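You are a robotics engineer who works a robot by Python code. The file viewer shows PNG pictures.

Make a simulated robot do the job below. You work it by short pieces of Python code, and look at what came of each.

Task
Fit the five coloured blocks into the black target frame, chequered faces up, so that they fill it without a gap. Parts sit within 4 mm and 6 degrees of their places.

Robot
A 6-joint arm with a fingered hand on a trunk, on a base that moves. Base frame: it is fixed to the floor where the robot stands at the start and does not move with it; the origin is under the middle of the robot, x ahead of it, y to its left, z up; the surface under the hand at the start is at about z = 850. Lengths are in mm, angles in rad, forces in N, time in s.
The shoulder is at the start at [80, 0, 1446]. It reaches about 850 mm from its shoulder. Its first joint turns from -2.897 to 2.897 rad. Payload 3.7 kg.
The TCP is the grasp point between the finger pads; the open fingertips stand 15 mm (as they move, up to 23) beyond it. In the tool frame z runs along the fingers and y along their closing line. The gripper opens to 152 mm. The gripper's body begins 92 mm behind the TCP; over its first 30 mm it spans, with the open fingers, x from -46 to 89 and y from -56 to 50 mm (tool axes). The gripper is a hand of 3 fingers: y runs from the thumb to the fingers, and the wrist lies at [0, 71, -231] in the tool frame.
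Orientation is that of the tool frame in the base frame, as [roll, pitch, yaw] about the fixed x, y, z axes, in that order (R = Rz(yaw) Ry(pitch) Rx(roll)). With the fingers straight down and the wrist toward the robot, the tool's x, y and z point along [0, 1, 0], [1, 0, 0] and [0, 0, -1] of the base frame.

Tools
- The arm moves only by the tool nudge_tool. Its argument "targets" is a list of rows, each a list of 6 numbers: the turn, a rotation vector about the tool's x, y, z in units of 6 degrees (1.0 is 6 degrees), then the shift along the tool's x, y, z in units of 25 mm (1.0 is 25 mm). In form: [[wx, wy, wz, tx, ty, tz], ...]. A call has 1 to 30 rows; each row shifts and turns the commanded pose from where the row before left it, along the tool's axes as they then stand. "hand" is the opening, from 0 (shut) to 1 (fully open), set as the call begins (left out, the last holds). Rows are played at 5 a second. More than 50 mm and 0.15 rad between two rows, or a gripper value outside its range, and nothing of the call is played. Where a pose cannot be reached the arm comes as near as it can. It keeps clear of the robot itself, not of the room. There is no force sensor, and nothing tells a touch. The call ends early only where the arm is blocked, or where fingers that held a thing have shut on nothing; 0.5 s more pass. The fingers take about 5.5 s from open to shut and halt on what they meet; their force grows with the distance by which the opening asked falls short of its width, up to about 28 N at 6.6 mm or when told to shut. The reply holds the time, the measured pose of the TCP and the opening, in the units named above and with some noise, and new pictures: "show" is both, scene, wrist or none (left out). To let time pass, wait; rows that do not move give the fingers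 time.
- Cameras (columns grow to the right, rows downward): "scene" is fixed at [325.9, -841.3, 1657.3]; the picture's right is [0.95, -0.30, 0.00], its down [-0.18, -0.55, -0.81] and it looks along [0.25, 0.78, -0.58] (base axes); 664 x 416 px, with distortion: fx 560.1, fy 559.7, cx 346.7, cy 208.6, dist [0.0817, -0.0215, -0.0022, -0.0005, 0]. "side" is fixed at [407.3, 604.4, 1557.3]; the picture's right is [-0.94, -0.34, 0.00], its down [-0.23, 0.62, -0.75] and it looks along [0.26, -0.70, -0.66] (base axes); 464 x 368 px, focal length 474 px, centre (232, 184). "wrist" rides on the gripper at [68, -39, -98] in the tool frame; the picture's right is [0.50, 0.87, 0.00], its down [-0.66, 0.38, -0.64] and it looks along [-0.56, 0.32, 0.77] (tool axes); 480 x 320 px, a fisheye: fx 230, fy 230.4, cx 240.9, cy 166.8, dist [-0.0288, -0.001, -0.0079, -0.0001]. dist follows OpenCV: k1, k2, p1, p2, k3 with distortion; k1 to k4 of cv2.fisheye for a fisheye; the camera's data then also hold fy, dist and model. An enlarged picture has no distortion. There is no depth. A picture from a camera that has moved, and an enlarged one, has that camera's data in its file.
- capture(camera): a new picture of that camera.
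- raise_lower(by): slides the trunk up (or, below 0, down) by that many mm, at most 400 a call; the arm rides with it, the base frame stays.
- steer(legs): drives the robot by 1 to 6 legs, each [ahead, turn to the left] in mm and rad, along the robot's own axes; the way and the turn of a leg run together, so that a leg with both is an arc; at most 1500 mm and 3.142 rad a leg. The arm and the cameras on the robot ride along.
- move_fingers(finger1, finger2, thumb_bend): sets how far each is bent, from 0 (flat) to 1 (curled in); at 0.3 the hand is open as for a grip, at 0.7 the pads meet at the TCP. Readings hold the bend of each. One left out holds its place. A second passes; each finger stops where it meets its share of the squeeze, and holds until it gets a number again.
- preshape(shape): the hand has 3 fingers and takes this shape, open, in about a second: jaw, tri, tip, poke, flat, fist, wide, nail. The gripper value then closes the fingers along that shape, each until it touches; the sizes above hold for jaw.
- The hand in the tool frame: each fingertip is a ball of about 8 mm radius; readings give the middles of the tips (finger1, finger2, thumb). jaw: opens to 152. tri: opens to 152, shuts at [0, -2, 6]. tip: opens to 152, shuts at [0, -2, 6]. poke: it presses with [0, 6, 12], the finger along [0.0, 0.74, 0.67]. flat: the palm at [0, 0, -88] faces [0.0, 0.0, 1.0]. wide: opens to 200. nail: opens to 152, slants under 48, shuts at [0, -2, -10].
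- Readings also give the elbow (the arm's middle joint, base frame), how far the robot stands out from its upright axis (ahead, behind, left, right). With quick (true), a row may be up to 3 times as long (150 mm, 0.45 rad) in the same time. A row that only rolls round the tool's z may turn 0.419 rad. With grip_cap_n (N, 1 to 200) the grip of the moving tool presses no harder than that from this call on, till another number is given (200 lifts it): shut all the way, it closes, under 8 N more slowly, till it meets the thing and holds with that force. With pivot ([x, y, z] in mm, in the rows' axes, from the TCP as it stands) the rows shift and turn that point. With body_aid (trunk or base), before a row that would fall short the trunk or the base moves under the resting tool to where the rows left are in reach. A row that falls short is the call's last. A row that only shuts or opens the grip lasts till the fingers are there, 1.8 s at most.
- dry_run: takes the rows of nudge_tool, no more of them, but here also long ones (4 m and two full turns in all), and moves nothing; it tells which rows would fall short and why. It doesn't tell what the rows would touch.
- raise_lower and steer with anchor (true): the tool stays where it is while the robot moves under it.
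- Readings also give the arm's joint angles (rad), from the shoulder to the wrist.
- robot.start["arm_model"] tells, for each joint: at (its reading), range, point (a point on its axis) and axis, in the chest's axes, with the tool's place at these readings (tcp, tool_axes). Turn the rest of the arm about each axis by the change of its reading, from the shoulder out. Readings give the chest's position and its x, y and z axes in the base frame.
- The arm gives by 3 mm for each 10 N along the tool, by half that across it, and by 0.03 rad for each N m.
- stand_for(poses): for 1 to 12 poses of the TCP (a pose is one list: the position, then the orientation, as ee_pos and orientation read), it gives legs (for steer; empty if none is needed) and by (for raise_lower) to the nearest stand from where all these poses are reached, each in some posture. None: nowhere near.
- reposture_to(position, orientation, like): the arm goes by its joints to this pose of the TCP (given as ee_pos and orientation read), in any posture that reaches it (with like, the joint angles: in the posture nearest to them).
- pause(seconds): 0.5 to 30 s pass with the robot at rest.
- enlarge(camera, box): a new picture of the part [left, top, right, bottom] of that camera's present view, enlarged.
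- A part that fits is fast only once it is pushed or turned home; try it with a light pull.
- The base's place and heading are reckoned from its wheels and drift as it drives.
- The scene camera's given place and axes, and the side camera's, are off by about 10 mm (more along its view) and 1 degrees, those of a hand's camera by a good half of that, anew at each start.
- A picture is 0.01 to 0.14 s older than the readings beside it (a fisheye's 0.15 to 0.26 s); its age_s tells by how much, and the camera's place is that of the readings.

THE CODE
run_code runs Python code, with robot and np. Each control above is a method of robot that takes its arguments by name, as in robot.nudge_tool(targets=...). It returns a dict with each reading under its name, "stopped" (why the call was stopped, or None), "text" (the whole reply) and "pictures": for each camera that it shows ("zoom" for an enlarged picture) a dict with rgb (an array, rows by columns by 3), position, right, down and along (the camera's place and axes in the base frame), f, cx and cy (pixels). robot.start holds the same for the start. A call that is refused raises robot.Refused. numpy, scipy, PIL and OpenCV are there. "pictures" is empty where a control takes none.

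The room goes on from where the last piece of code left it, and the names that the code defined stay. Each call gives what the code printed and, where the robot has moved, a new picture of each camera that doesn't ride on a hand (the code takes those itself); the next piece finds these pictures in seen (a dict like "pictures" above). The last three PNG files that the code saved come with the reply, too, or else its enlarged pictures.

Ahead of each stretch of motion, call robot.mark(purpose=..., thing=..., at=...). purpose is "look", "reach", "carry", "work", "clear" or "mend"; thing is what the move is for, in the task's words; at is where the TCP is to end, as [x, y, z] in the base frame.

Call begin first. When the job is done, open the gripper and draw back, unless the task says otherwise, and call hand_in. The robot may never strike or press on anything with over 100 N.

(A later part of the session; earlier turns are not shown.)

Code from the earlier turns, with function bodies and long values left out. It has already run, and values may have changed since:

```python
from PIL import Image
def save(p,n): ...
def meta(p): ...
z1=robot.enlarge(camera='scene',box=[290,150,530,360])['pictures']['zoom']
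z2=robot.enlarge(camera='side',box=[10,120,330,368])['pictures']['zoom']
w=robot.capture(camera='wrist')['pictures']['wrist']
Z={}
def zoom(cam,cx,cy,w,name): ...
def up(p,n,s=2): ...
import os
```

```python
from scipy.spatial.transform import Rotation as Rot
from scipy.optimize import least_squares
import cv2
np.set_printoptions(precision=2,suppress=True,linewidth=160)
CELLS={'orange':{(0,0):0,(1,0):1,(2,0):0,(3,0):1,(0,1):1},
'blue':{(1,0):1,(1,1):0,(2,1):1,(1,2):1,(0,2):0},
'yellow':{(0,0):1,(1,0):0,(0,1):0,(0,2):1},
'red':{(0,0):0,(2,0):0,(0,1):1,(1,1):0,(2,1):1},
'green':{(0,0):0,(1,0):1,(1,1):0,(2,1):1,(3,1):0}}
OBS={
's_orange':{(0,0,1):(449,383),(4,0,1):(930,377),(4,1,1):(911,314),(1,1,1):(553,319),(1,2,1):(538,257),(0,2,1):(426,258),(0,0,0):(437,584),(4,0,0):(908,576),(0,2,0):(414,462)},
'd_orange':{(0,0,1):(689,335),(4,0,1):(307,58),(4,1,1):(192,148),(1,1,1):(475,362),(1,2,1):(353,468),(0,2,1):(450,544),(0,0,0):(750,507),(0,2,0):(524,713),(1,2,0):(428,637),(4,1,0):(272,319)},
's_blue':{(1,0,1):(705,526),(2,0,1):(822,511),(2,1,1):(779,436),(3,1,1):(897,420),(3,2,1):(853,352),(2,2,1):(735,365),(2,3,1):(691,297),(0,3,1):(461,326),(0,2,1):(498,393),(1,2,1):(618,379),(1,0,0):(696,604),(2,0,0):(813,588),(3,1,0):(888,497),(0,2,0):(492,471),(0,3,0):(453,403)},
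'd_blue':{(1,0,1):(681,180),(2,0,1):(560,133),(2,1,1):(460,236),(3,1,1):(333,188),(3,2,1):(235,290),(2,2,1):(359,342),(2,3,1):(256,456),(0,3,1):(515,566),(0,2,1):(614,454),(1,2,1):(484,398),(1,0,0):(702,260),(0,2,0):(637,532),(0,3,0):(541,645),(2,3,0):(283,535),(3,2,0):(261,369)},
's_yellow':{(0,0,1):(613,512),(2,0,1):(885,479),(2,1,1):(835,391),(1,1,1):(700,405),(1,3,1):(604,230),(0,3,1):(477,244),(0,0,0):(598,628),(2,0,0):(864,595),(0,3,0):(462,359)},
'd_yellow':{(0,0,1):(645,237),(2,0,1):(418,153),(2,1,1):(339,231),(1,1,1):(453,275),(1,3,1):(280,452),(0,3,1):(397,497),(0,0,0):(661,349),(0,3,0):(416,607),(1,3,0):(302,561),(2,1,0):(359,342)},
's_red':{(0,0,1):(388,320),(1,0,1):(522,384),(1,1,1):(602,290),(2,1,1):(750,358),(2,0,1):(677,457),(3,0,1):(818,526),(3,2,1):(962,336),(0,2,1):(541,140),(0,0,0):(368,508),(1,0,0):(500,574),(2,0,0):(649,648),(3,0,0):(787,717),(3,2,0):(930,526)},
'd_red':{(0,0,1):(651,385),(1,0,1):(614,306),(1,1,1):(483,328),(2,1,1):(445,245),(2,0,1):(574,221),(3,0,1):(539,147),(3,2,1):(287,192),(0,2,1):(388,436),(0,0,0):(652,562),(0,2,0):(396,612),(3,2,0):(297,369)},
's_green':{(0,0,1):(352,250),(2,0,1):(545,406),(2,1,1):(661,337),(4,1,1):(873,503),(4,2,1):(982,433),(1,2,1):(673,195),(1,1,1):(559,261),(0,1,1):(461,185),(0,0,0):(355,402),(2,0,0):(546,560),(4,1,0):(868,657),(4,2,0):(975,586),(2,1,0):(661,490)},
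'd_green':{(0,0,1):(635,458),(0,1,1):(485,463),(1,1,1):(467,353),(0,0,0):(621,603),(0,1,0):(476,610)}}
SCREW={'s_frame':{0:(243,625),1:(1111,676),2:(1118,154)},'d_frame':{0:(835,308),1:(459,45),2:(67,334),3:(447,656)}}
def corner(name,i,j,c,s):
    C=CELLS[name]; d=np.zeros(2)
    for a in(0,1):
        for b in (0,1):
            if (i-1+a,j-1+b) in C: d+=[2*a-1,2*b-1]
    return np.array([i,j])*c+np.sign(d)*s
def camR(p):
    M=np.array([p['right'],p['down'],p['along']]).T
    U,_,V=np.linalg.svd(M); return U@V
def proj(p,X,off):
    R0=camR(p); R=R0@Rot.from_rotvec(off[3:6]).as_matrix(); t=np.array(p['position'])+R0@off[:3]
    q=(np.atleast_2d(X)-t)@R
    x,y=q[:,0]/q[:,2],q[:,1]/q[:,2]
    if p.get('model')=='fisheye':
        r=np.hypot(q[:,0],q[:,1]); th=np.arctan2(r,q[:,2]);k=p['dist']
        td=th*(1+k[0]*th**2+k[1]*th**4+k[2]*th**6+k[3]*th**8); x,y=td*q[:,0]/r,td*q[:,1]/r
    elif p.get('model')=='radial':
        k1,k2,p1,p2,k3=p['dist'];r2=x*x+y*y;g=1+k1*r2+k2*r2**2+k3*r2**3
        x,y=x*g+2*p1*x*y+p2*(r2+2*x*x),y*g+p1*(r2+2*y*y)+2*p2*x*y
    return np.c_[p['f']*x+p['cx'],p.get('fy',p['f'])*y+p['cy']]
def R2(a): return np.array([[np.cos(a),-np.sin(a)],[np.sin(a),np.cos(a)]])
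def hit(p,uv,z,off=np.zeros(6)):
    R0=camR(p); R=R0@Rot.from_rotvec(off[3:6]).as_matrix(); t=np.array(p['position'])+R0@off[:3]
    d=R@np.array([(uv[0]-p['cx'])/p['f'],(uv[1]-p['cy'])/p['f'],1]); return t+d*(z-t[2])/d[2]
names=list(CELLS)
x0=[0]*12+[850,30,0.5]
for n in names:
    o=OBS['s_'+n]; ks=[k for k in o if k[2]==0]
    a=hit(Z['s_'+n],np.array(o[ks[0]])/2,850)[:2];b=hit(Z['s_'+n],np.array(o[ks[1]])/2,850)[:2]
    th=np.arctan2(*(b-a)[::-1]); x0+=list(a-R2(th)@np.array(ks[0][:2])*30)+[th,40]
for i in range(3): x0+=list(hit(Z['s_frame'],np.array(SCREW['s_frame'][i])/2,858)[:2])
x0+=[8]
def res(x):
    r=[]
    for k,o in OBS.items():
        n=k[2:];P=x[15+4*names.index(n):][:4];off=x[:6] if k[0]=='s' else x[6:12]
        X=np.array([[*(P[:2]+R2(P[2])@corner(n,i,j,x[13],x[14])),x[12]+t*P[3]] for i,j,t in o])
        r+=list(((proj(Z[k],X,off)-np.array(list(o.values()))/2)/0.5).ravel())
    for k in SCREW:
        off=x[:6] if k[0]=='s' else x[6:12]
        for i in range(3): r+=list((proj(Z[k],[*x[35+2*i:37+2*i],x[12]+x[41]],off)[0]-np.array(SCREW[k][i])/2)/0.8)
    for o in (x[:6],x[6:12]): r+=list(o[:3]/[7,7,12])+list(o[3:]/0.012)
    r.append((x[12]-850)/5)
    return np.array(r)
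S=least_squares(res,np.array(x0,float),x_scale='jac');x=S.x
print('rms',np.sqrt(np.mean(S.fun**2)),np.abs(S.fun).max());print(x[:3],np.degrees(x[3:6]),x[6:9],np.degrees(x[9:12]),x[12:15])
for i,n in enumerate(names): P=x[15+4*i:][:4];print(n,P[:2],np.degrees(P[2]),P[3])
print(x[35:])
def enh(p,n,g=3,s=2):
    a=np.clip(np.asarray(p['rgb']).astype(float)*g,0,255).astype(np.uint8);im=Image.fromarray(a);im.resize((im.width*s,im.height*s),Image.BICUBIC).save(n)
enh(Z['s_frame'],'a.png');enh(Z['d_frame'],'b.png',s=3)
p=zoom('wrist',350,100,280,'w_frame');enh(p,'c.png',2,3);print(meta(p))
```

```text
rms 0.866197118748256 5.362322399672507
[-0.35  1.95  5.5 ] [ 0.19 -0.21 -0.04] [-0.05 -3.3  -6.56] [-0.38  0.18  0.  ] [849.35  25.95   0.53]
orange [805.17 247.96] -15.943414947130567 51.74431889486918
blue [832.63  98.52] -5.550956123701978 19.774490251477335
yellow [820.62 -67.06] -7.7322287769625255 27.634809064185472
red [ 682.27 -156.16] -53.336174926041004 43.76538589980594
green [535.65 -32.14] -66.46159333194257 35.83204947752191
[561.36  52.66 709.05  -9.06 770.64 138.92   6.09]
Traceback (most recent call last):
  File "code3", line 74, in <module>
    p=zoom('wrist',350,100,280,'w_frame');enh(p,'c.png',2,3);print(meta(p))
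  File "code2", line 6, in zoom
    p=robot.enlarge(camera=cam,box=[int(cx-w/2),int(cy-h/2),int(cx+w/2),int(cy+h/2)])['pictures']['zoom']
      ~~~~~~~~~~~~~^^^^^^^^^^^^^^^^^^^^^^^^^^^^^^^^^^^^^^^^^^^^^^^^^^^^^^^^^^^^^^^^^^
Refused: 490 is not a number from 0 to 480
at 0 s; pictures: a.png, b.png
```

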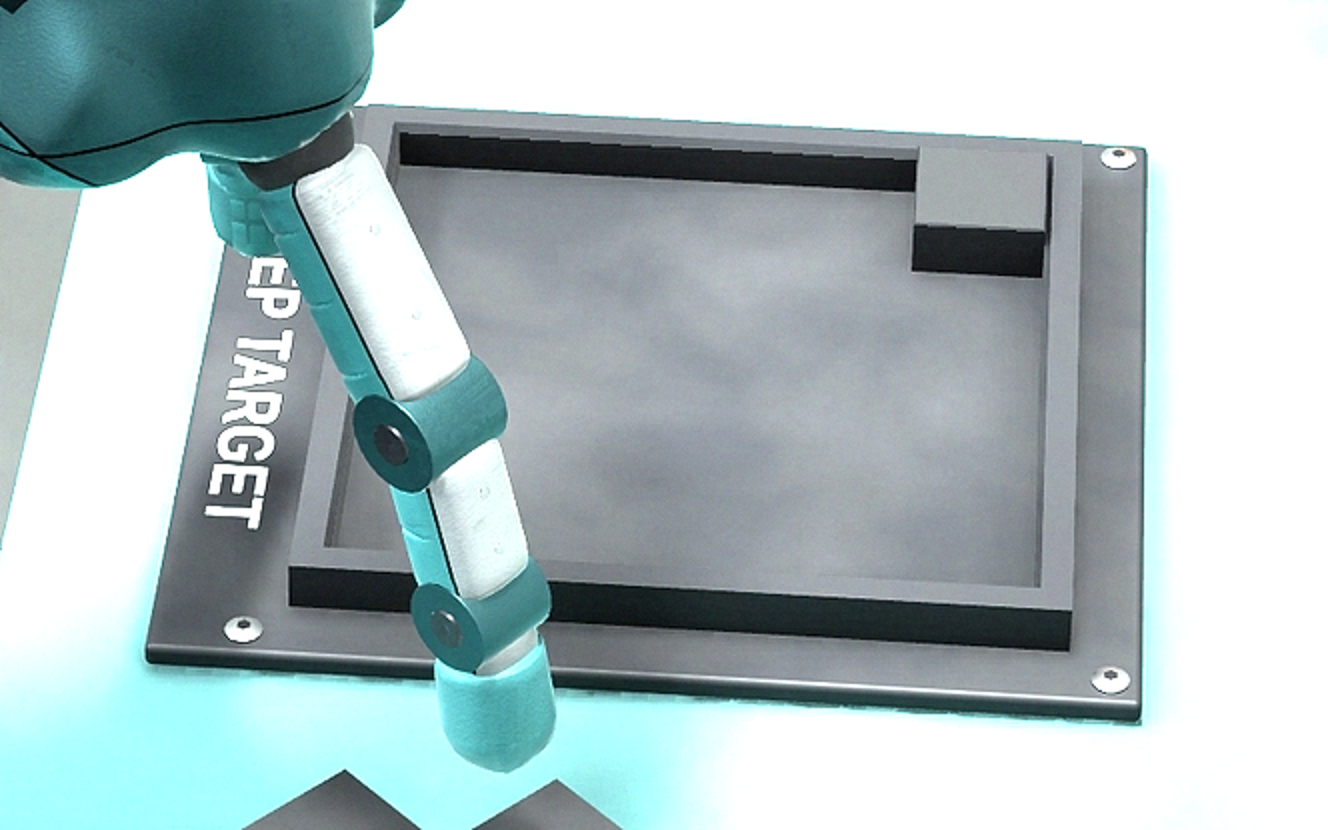

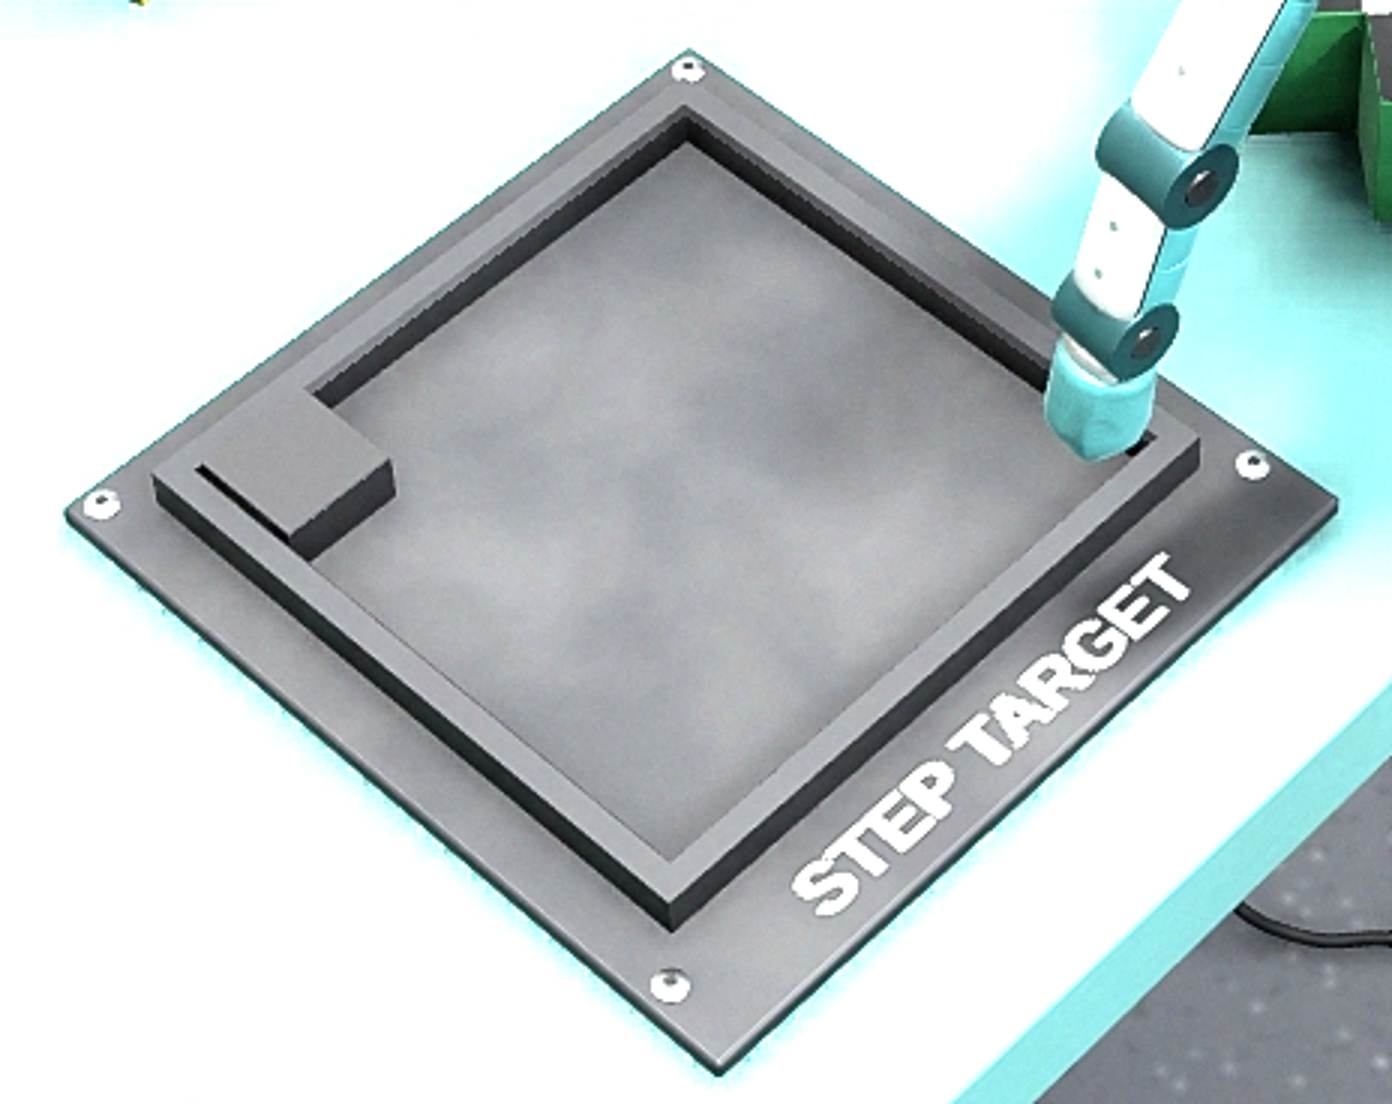

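```python
OFF={'scene':x[:6].copy(),'side':x[6:12].copy(),'wrist':np.zeros(6)}
def ray(p,uv,off):
    R0=camR(p); R=R0@Rot.from_rotvec(off[3:6]).as_matrix(); t=np.array(p['position'])+R0@off[:3]
    d=R@np.array([(uv[0]-p['cx'])/p['f'],(uv[1]-p['cy'])/p['f'],1]); return t,d/np.linalg.norm(d)
# frame model
FO=[('s_frame',2,'ot',-1,-1,(289,566)),('s_frame',2,'ot',1,-1,(1072,611)),('s_frame',2,'ot',1,1,(1083,141)),('s_frame',2,'ot',-1,1,(369,104)),
('s_frame',2,'ob',-1,-1,(289,605)),('s_frame',2,'ob',1,-1,(1070,651)),('s_frame',2,'it',-1,-1,(324,546)),('s_frame',2,'it',1,-1,(1040,587)),('s_frame',2,'it',-1,1,(394,122)),
('s_frame',2,'im',-1,1,(400,131)),('s_frame',2,'ib',-1,1,(400,165)),('s_frame',2,'ct',1,1,(915,224)),('s_frame',2,'cb',1,1,(912,270)),
('d_frame',3,'ot',-1,-1,(1199,438)),('d_frame',3,'ob',-1,-1,(1198,467)),('d_frame',3,'ot',-1,1,(671,904)),('d_frame',3,'ob',-1,1,(672,933)),('d_frame',3,'ot',1,1,(153,471)),('d_frame',3,'ob',1,1,(158,500)),
('d_frame',3,'it',1,-1,(685,104)),('d_frame',3,'ib',1,-1,(686,141)),('d_frame',3,'it',-1,1,(671,863)),('d_frame',3,'ct',1,1,(391,459)),('d_frame',3,'cb',1,1,(396,492))]
def fres(y):
    cx,cy,th,zf,zt,zm,wo,wt,wi,wc,zc=y;r=[]
    for k,s,t,a,b,uv in FO:
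        w,z={'ot':(wo,zt),'ob':(wo,zf),'it':(wt,zt),'im':(wi,zm),'ib':(wi,zf),'ct':(wc,zc),'cb':(wc,zf)}[t]
        r+=list(proj(Z[k],[*(np.array([cx,cy])+R2(th)@[a*w,b*w]),z],OFF['scene' if k[0]=='s' else 'side'])[0]-np.array(uv)/s)
    return np.array(r)
F=least_squares(fres,[665,95,-.39,853,863,861,72,67,65,39,865]);print(F.x,np.degrees(F.x[2]),F.fun)
def rotc(c,k):
    i,j=c
    for _ in range(k): i,j=-j-1,i
    return i,j
board={(i,j) for i in range(5) for j in range(5)}-{(4,4)}
sols=[]
def rec(free,left,cur):
    if not left: sols.append(dict(cur));return
    f=min(free)
    for n in left:
        for k in range(4):
            cs=[rotc(c,k) for c in CELLS[n]];m=min(cs);d=(f[0]-m[0],f[1]-m[1])
            s={(a+d[0],b+d[1]) for a,b in cs}
            if s<=free: rec(free-s,[q for q in left if q!=n],cur+[(n,(k,d))])
rec(board,names,[])
for s in sols:
    g={}
    for n,(k,d) in s.items():
        for c,col in CELLS[n].items():
            a,b=rotc(c,k);g[(a+d[0],b+d[1])]=n[0].upper() if col else n[0]
    print(s)
    for j in range(4,-1,-1): print(' '.join(g.get((i,j),'#') for i in range(5)))
    print({n:round((np.degrees(F.x[2])+90*k-np.degrees(x[15+4*names.index(n)+2])+180)%360-180,1) for n,(k,d) in s.items()})
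p=zoom('wrist',340,100,270,'w_frame');enh(p,'c.png',2,3);print(meta(p))
p=zoom('wrist',250,215,210,'w_green');enh(p,'d.png',1.5,3);print(meta(p))
p=zoom('wrist',410,195,140,'w_blue');enh(p,'e.png',1.5,3);print(meta(p))
```

```text
[665.99  95.58  -0.39 854.44 864.02 862.95  72.38  66.43  65.22  39.52 865.72] -22.623667604280644 [-0.38 -0.11  0.06 -0.19 -0.06  0.04 -0.36 -0.01  0.09  0.07 -0.27 -0.43 -0.16  0.42  0.11  0.33  0.27  0.44 -0.04  0.    0.13 -0.18 -0.34  0.26  0.1  -0.18
  0.26 -0.67  0.2   0.   -0.7  -0.62 -0.09 -0.16 -0.4   0.04  0.03  0.72 -0.06  0.06  0.34  0.06 -0.43 -0.3  -0.22 -0.48 -0.08  0.71]
{'green': (2, (4, 2)), 'yellow': (0, (0, 1)), 'blue': (0, (0, 2)), 'red': (3, (2, 5)), 'orange': (1, (5, 0))}
b B r R #
Y b B r O
y B r R o
Y y G g O
g G g O o
{'green': np.float64(-136.2), 'yellow': np.float64(-14.9), 'blue': np.float64(-17.1), 'red': np.float64(-59.3), 'orange': np.float64(83.3)}
{'position': array([ 498.9,   87.7, 1021.5]), 'right': array([0.87, 0.5 , 0.  ]), 'down': array([ 0.38, -0.66,  0.64]), 'along': array([ 0.32, -0.56, -0.77]), 'f': 205.5, 'cx': 39.2, 'cy': 440.4, 'age_s': 0.206}
{'position': array([ 498.9,   87.7, 1021.5]), 'right': array([0.87, 0.5 , 0.  ]), 'down': array([ 0.38, -0.66,  0.64]), 'along': array([ 0.32, -0.56, -0.77]), 'f': 429.7, 'cx': 214.9, 'cy': 125.3, 'age_s': 0.206}
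{'position': array([ 498.9,   87.7, 1021.5]), 'right': array([0.87, 0.5 , 0.  ]), 'down': array([ 0.38, -0.66,  0.64]), 'along': array([ 0.32, -0.56, -0.77]), 'f': 208.9, 'cx': 31.8, 'cy': 31.8, 'age_s': 0.206}
at 0 s; pictures: c.png, d.png, e.png
```

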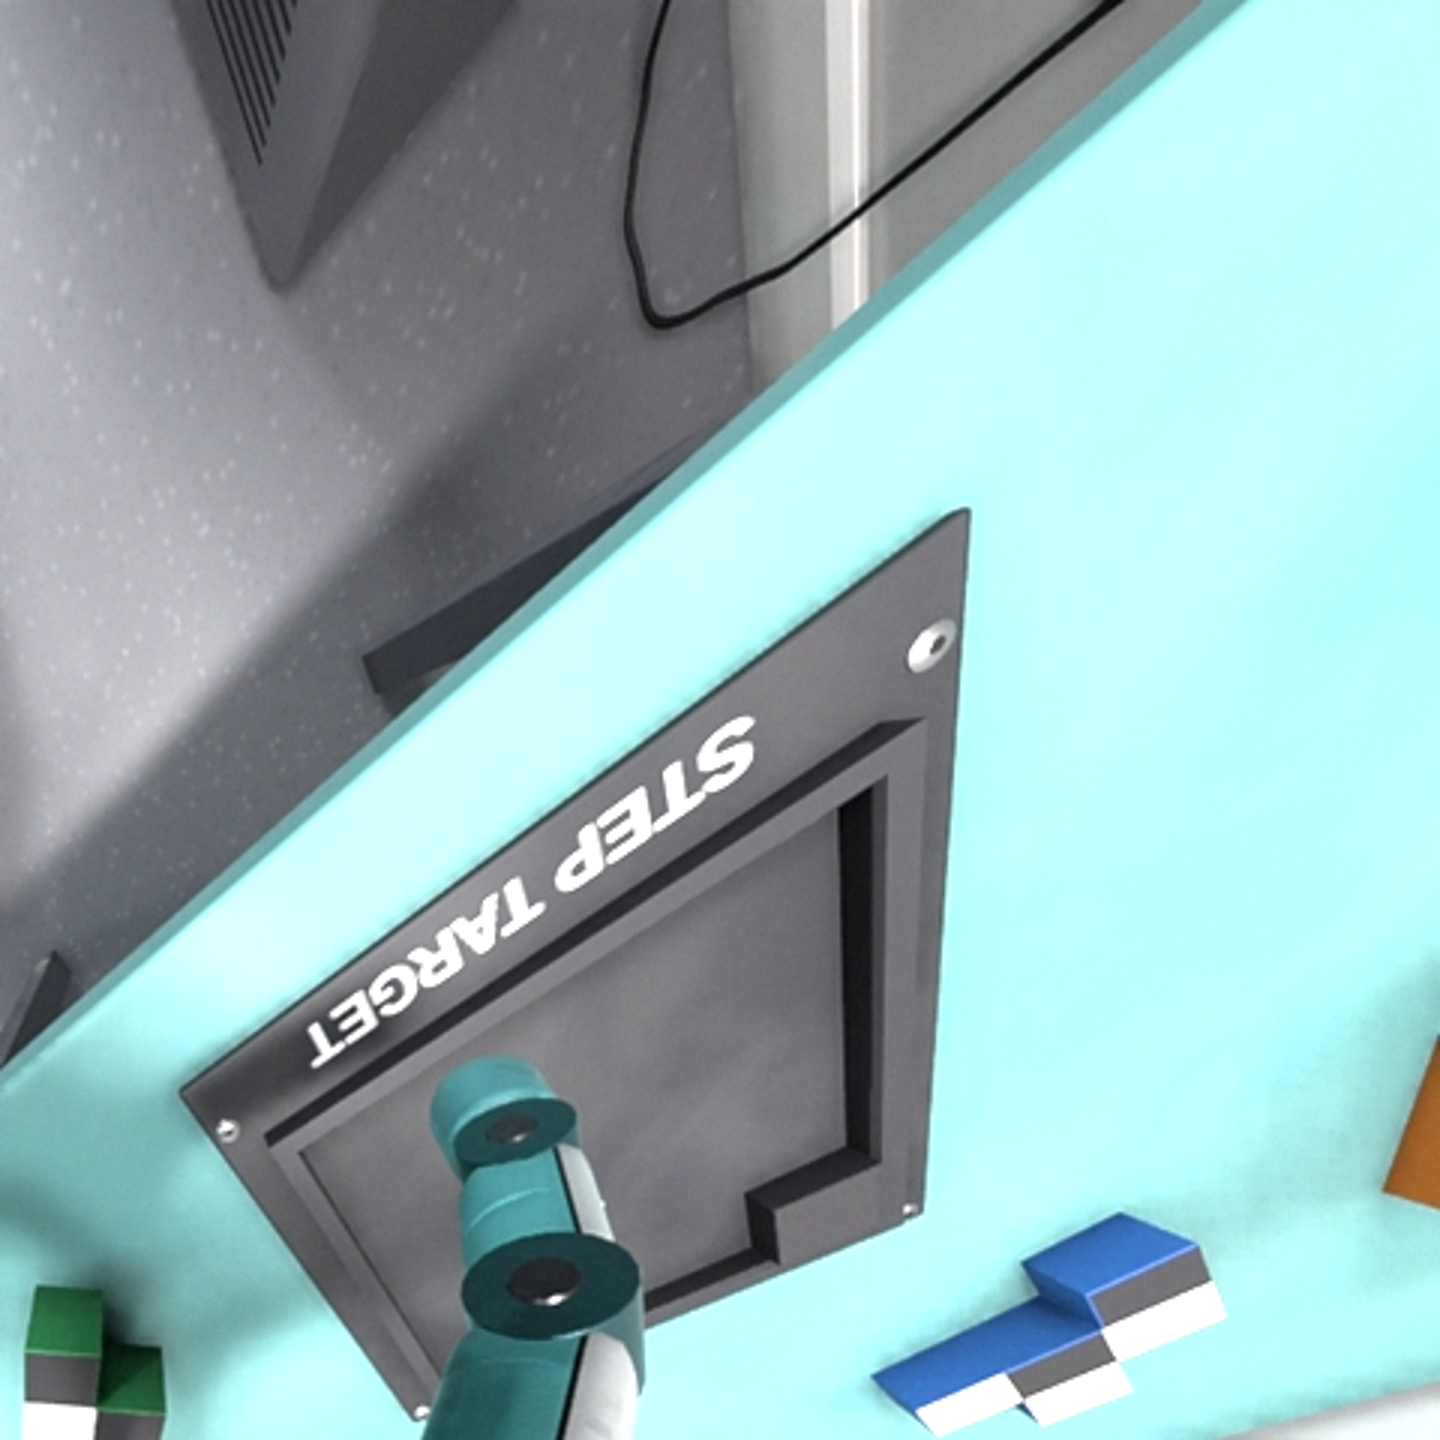

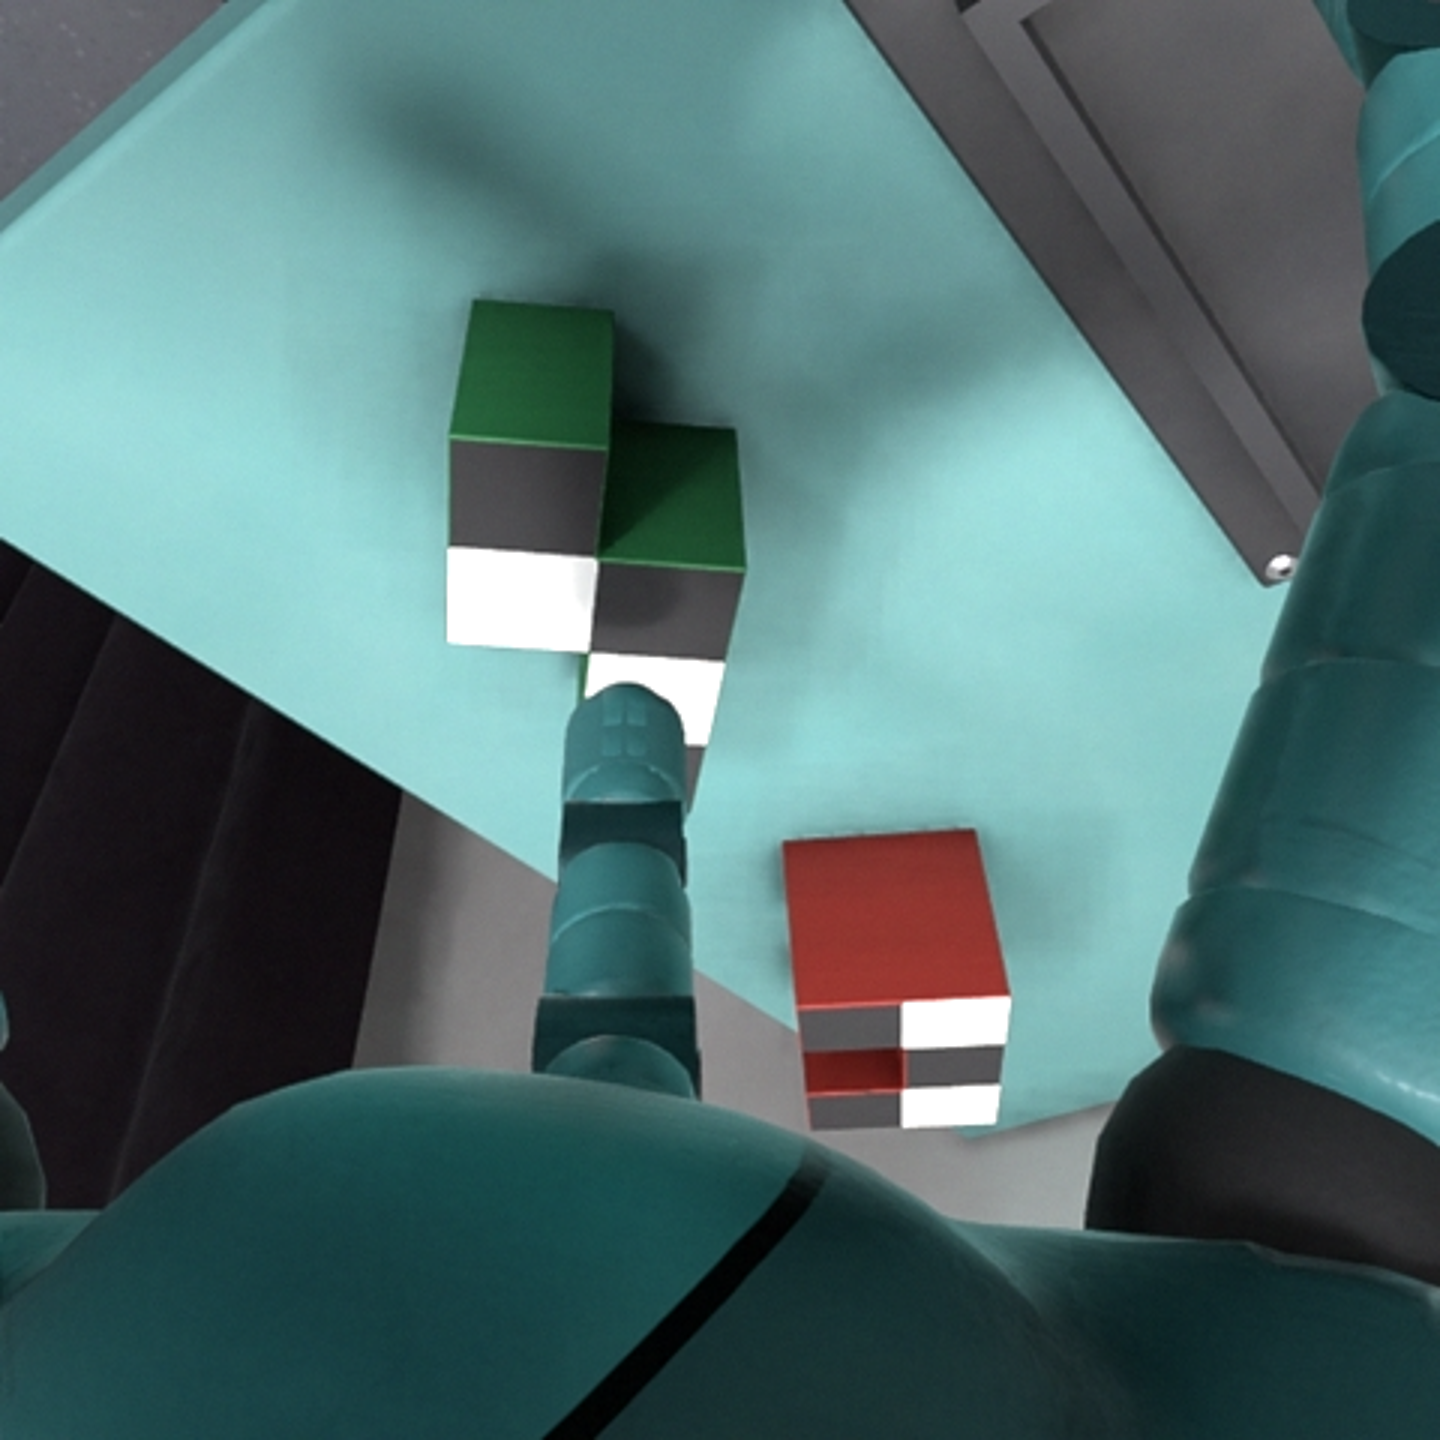

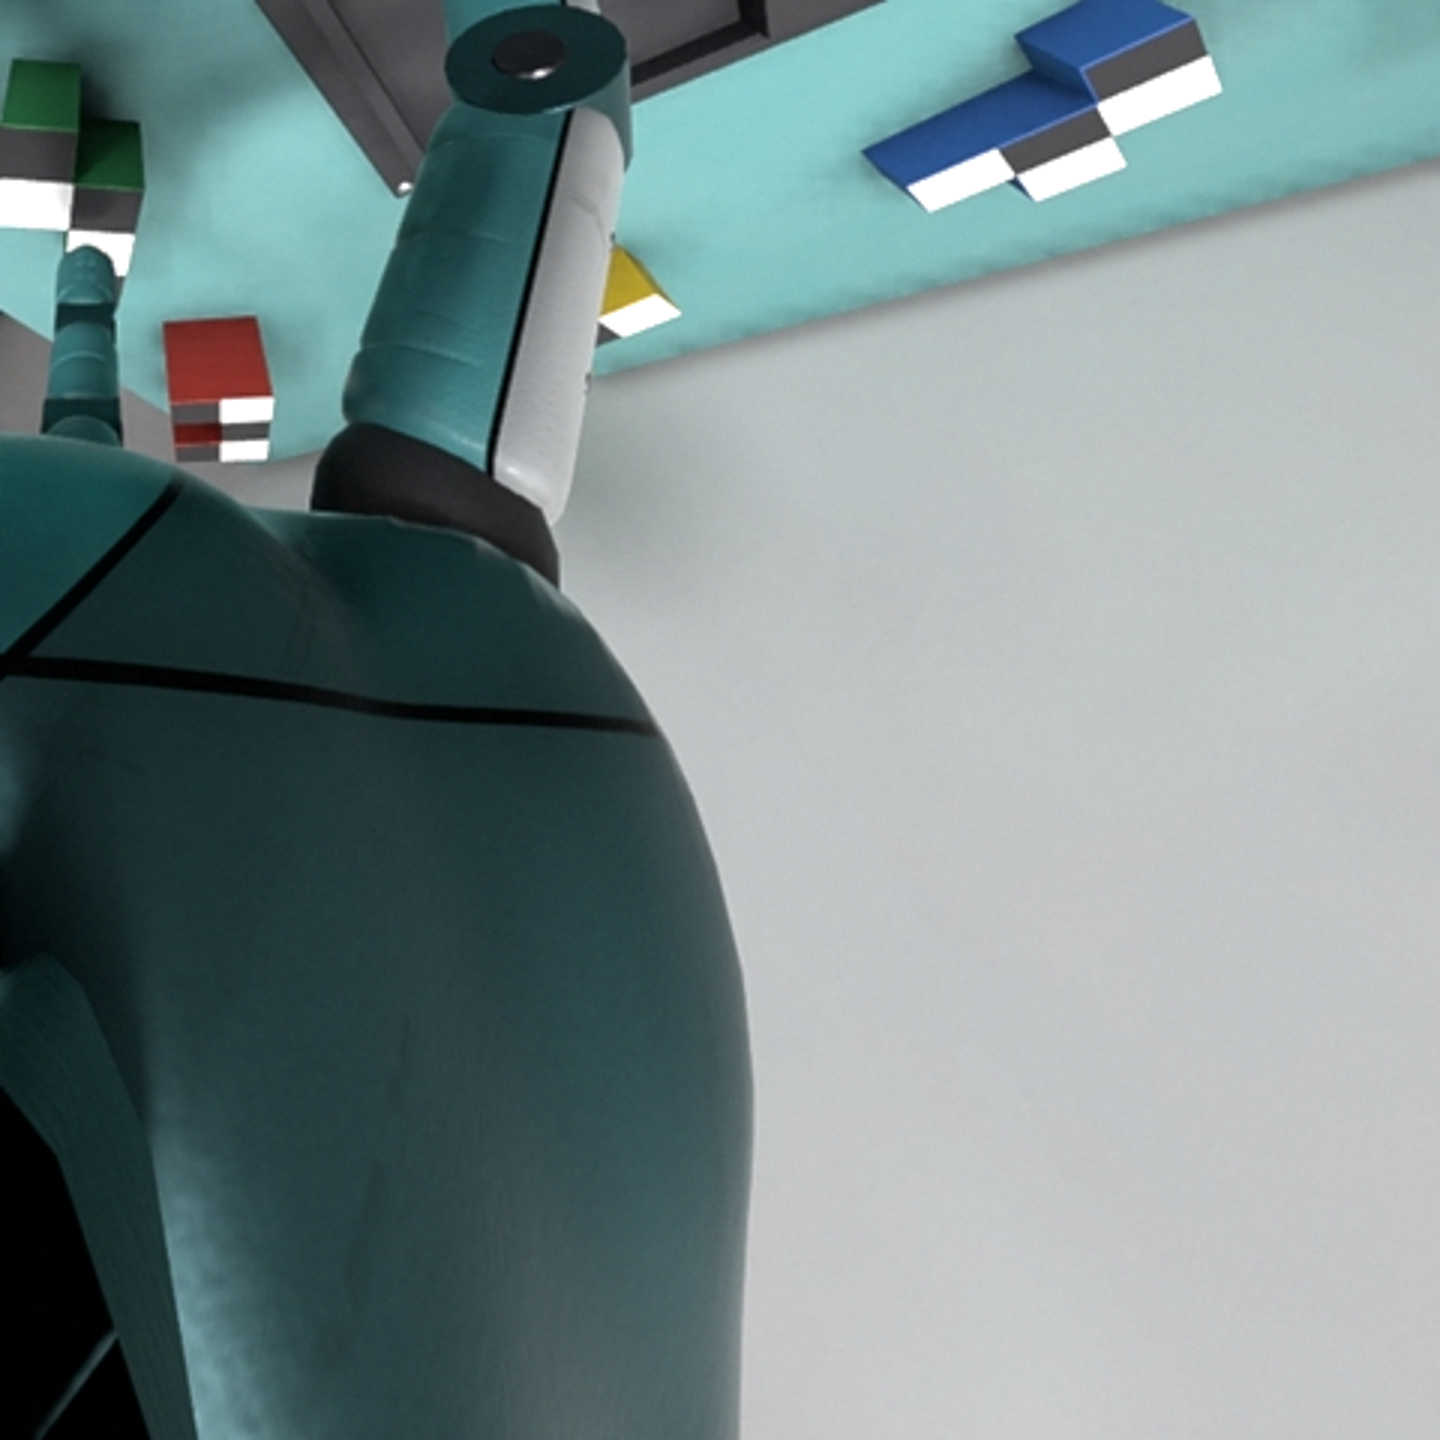

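```python
def ray(p,uv,off):
    R0=camR(p); R=R0@Rot.from_rotvec(off[3:6]).as_matrix(); t=np.array(p['position'])+R0@off[:3]
    K=np.array([[p['f'],0,p['cx']],[0,p.get('fy',p['f']),p['cy']],[0,0,1.]]);q=np.array([[uv]],float)
    if p.get('model')=='fisheye': a=cv2.fisheye.undistortPoints(q,K,np.array(p['dist'],float))[0,0]
    elif p.get('model')=='radial': a=cv2.undistortPoints(q,K,np.array(p['dist'],float))[0,0]
    else: a=[(uv[0]-p['cx'])/p['f'],(uv[1]-p['cy'])/p['f']]
    d=R@np.array([a[0],a[1],1]); return t,d/np.linalg.norm(d)
def hit(p,uv,z,off=np.zeros(6)):
    t,d=ray(p,uv,off);return t+d*(z-t[2])/d[2]
sc=robot.start['pictures']['scene'];sd=robot.start['pictures']['side']
th=F.x[2]
def uvv(P): return R2(-th)@P[:2]
for l,uv,z in [('near-left',(289,339),850),('near-right',(540,357),850),('far-right',(498,182),850),('far leg foot',(346,390),0),('disp R',(268,376),0),('disp L',(183,372),0),('cab wheel',(112,375),0),('cab corner',(108,368),100)]:
    P=hit(sc,uv,z,OFF['scene']);print(l,P,uvv(P))
for l,uv,z in [('corner',(335,214),850),('edge',(185,367),850),('base',(430,362),300),('stand',(400,224),0)]:
    P=hit(sd,uv,z,OFF['side']);print(l,P,uvv(P))
for uv in [(62,20),(70,38),(100,51),(135,42),(160,15),(170,0),(180,10),(150,40)]:
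    print([ (np.round(hit(w,uv,z)[:2]),round(np.hypot(*hit(w,uv,z)[:2]))) for z in (0,200,300)])
enh(w,'a.png',2,3);enh(sc,'b.png',1.8,2);enh(sd,'c.png',2,2)
```

```text
near-left [ 437.52 -125.16  850.  ] [452.    52.78]
near-right [ 856.87 -299.62  850.  ] [906.19  53.05]
far-right [1082.89  237.56  850.  ] [908.18 635.84]
far leg foot [694.05 344.06   0.  ] [508.29 584.56]
disp R [446.49 485.27   0.  ] [225.46 619.68]
disp L [161.17 597.2    0.  ] [-80.96 613.25]
cab wheel [-76.3  662.99   0.  ] [-325.47  582.62]
cab corner [-65.39 606.8  100.  ] [-293.78  534.95]
corner [ 438.52 -125.03  850.  ] [452.87  53.28]
edge [597.63 290.64 850.  ] [439.84 498.17]
base [ 102.81 -200.92  300.  ] [ 172.19 -145.91]
stand [  189.16 -1033.64     0.  ] [ 572.22 -881.34]
[(array([-378., -257.]), 457), (array([-206., -189.]), 280), (array([-120., -156.]), 197)]
[(array([-272., -344.]), 439), (array([-121., -260.]), 286), (array([ -46., -217.]), 222)]
[(array([ -42., -358.]), 361), (array([  64., -271.]), 278), (array([ 117., -227.]), 255)]
[(array([ 135., -251.]), 285), (array([ 206., -185.]), 277), (array([ 242., -151.]), 285)]
[(array([198., -88.]), 216), (array([257., -53.]), 262), (array([286., -36.]), 289)]
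[(array([208.,  -7.]), 208), (array([265.,  12.]), 265), (array([294.,  21.]), 294)]
[(array([273., -33.]), 275), (array([317.,  -9.]), 317), (array([339.,   2.]), 339)]
[(array([ 204., -215.]), 296), (array([ 261., -156.]), 304), (array([ 290., -126.]), 317)]
at 0 s; pictures: a.png, b.png, c.png
```

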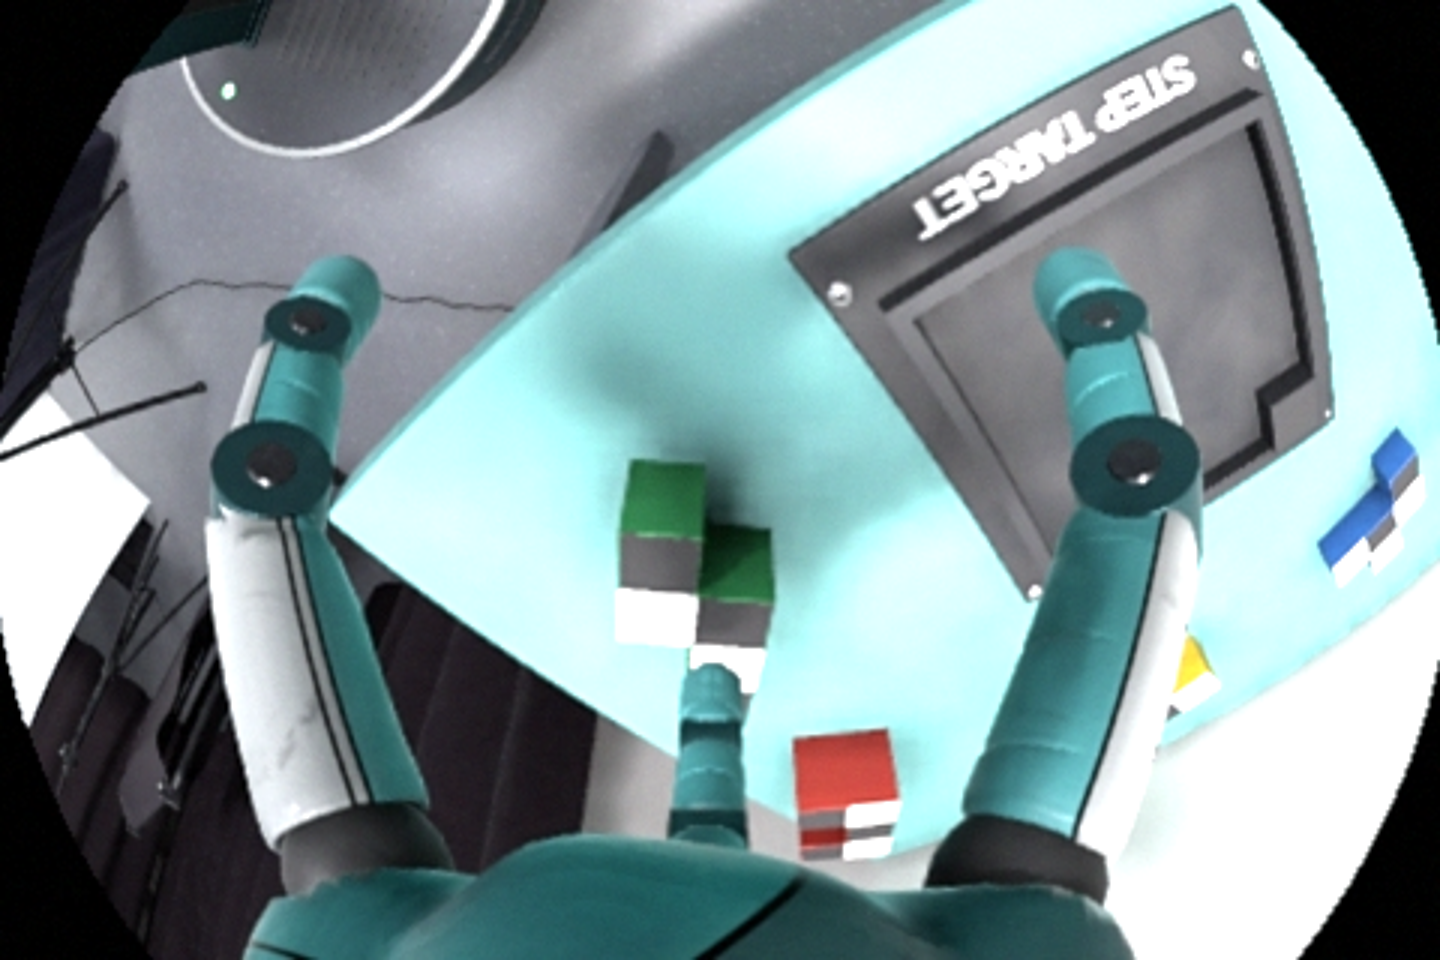

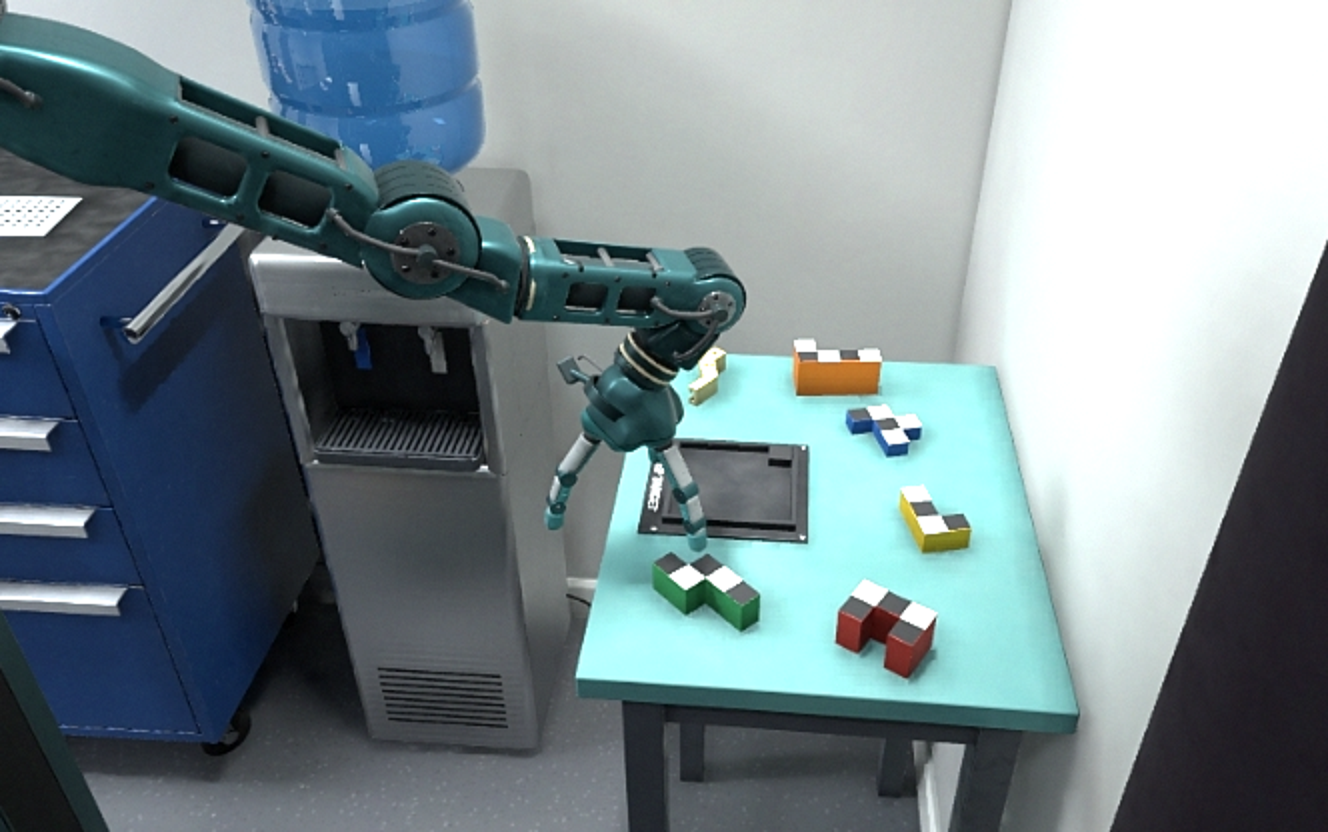

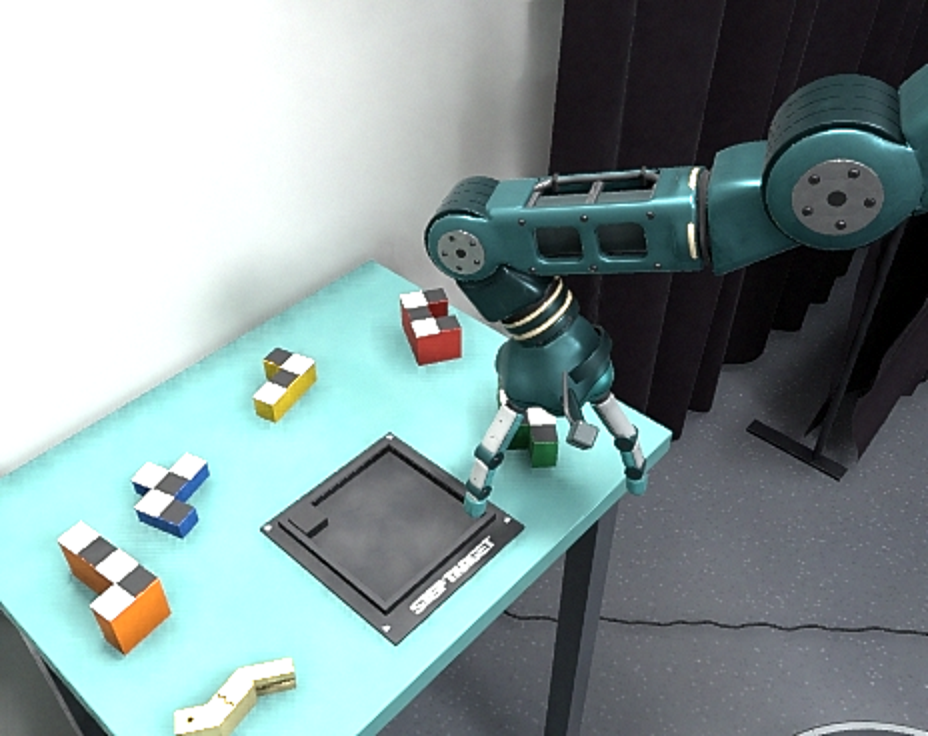

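```python
for uv in [(650,140),(660,131),(674,142)]:
    P=hit(w,np.array(uv)/3,0);print('leg',P,uvv(P))
for uv in [(362,658),(375,690),(280,290)]:
    P=hit(Z['w_frame'],np.array(uv)/3,0);print('leg2/disp',P,uvv(P))
for uv in [(200,282),(400,298),(510,310)]:
    P=hit(w,np.array(uv)/3,0);print('cable',P,uvv(P))
AM=robot.start['arm_model'];JI=[0,1,3,4,5,6]
Apt=np.array(AM['point']);Aax=np.array(AM['axis']);Aat=np.array(AM['at']);Arg=np.array(AM['range'])
def rod(a,t):
    a=a/np.linalg.norm(a);K=np.array([[0,-a[2],a[1]],[a[2],0,-a[0]],[-a[1],a[0],0]]);return np.eye(3)+np.sin(t)*K+(1-np.cos(t))*K@K
def fk(q):
    R=np.eye(3);t=np.zeros(3)
    for n,i in enumerate(JI):
        r=rod(Aax[i],q[n]-Aat[i]);t=t+R@(Apt[i]-r@Apt[i]);R=R@r
    return R@np.array(AM['tcp'])+t,R@np.array(AM['tool_axes']).T
def Rz(a): return rod(np.array([0,0,1.]),a)
def Rdown(psi): # tool y points along world angle psi
    y=np.array([np.cos(psi),np.sin(psi),0]);z=np.array([0,0,-1.]);return np.array([np.cross(y,z),y,z]).T
L1=np.linalg.norm(Apt[3]-Apt[1]);L2=np.linalg.norm(Apt[5]-Apt[3])
a10=np.arcsin(-(Apt[3]-Apt[1])[2]/L1);a20=np.arcsin(-(Apt[5]-Apt[3])[2]/L2)
WT=np.array(AM['tool_axes'])@(Apt[5]-AM['tcp'])
def ik(p,R,base,zc):
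    Rb=Rz(base[2]);p=Rb.T@(np.array(p)-[base[0],base[1],zc]);R=Rb.T@R
    W=p+R@WT-Apt[1];D=np.linalg.norm(W)
    if D>L1+L2: return None,D
    q0=-np.arctan2(W[1],W[0]);sl=np.arcsin(-W[2]/D)
    a1=sl-np.arccos((L1**2+D*D-L2**2)/(2*L1*D));a2=sl+np.arccos((L2**2+D*D-L1**2)/(2*L2*D))
    q1=Aat[1]-(a1-a10);q2=Aat[3]-((a2-a1)-(a20-a10))
    return np.array([q0,q1,q2]),D
print(L1,L2,np.degrees([a10,a20]),WT)
for q in [(0,.876,.436,0,-2,0),(0,.876,1.0,0,-2,0),(0,.876,0.035,0,-2,0),(0,1.2,.436,0,-2,0)]: print(q,*fk(q))
```

```text
leg [ 498.22 -117.52    0.  ] [505.09  83.18]
leg [504.4  -98.33   0.  ] [503.41 103.27]
leg [ 530.58 -103.8     0.  ] [529.68 108.29]
leg2/disp [678.28 336.67   0.  ] [496.58 571.68]
leg2/disp [709.83 325.42   0.  ] [530.03 573.44]
leg2/disp [450.4  467.12   0.  ] [236.05 604.44]
cable [-217.89 -683.42    0.  ] [  61.77 -714.64]
cable [ 228.61 -540.44    0.  ] [ 418.91 -410.91]
cable [ 420.79 -475.45    0.  ] [ 571.3 -277. ]
343.13290428054256 264.04884017923655 [33.92 22.42] [  -0.02   70.72 -230.59]
(0, 0.876, 0.436, 0, -2, 0) [ 540.22   -0.01 -523.66] [[ 0.    1.    0.01]
 [ 1.   -0.   -0.  ]
 [-0.    0.01 -1.  ]]
(0, 0.876, 1.0, 0, -2, 0) [ 690.55   -0.   -378.31] [[ 0.    0.84  0.54]
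 [ 1.   -0.   -0.  ]
 [ 0.    0.54 -0.84]]
(0, 0.876, 0.035, 0, -2, 0) [ 396.64   -0.01 -565.9 ] [[ 0.    0.92 -0.38]
 [ 1.   -0.   -0.  ]
 [-0.   -0.38 -0.92]]
(0, 1.2, 0.436, 0, -2, 0) [ 683.02   -0.   -349.87] [[ 0.    0.94  0.33]
 [ 1.   -0.   -0.  ]
 [ 0.    0.33 -0.94]]
at 0 s; pictures: none, as the robot has not moved
```

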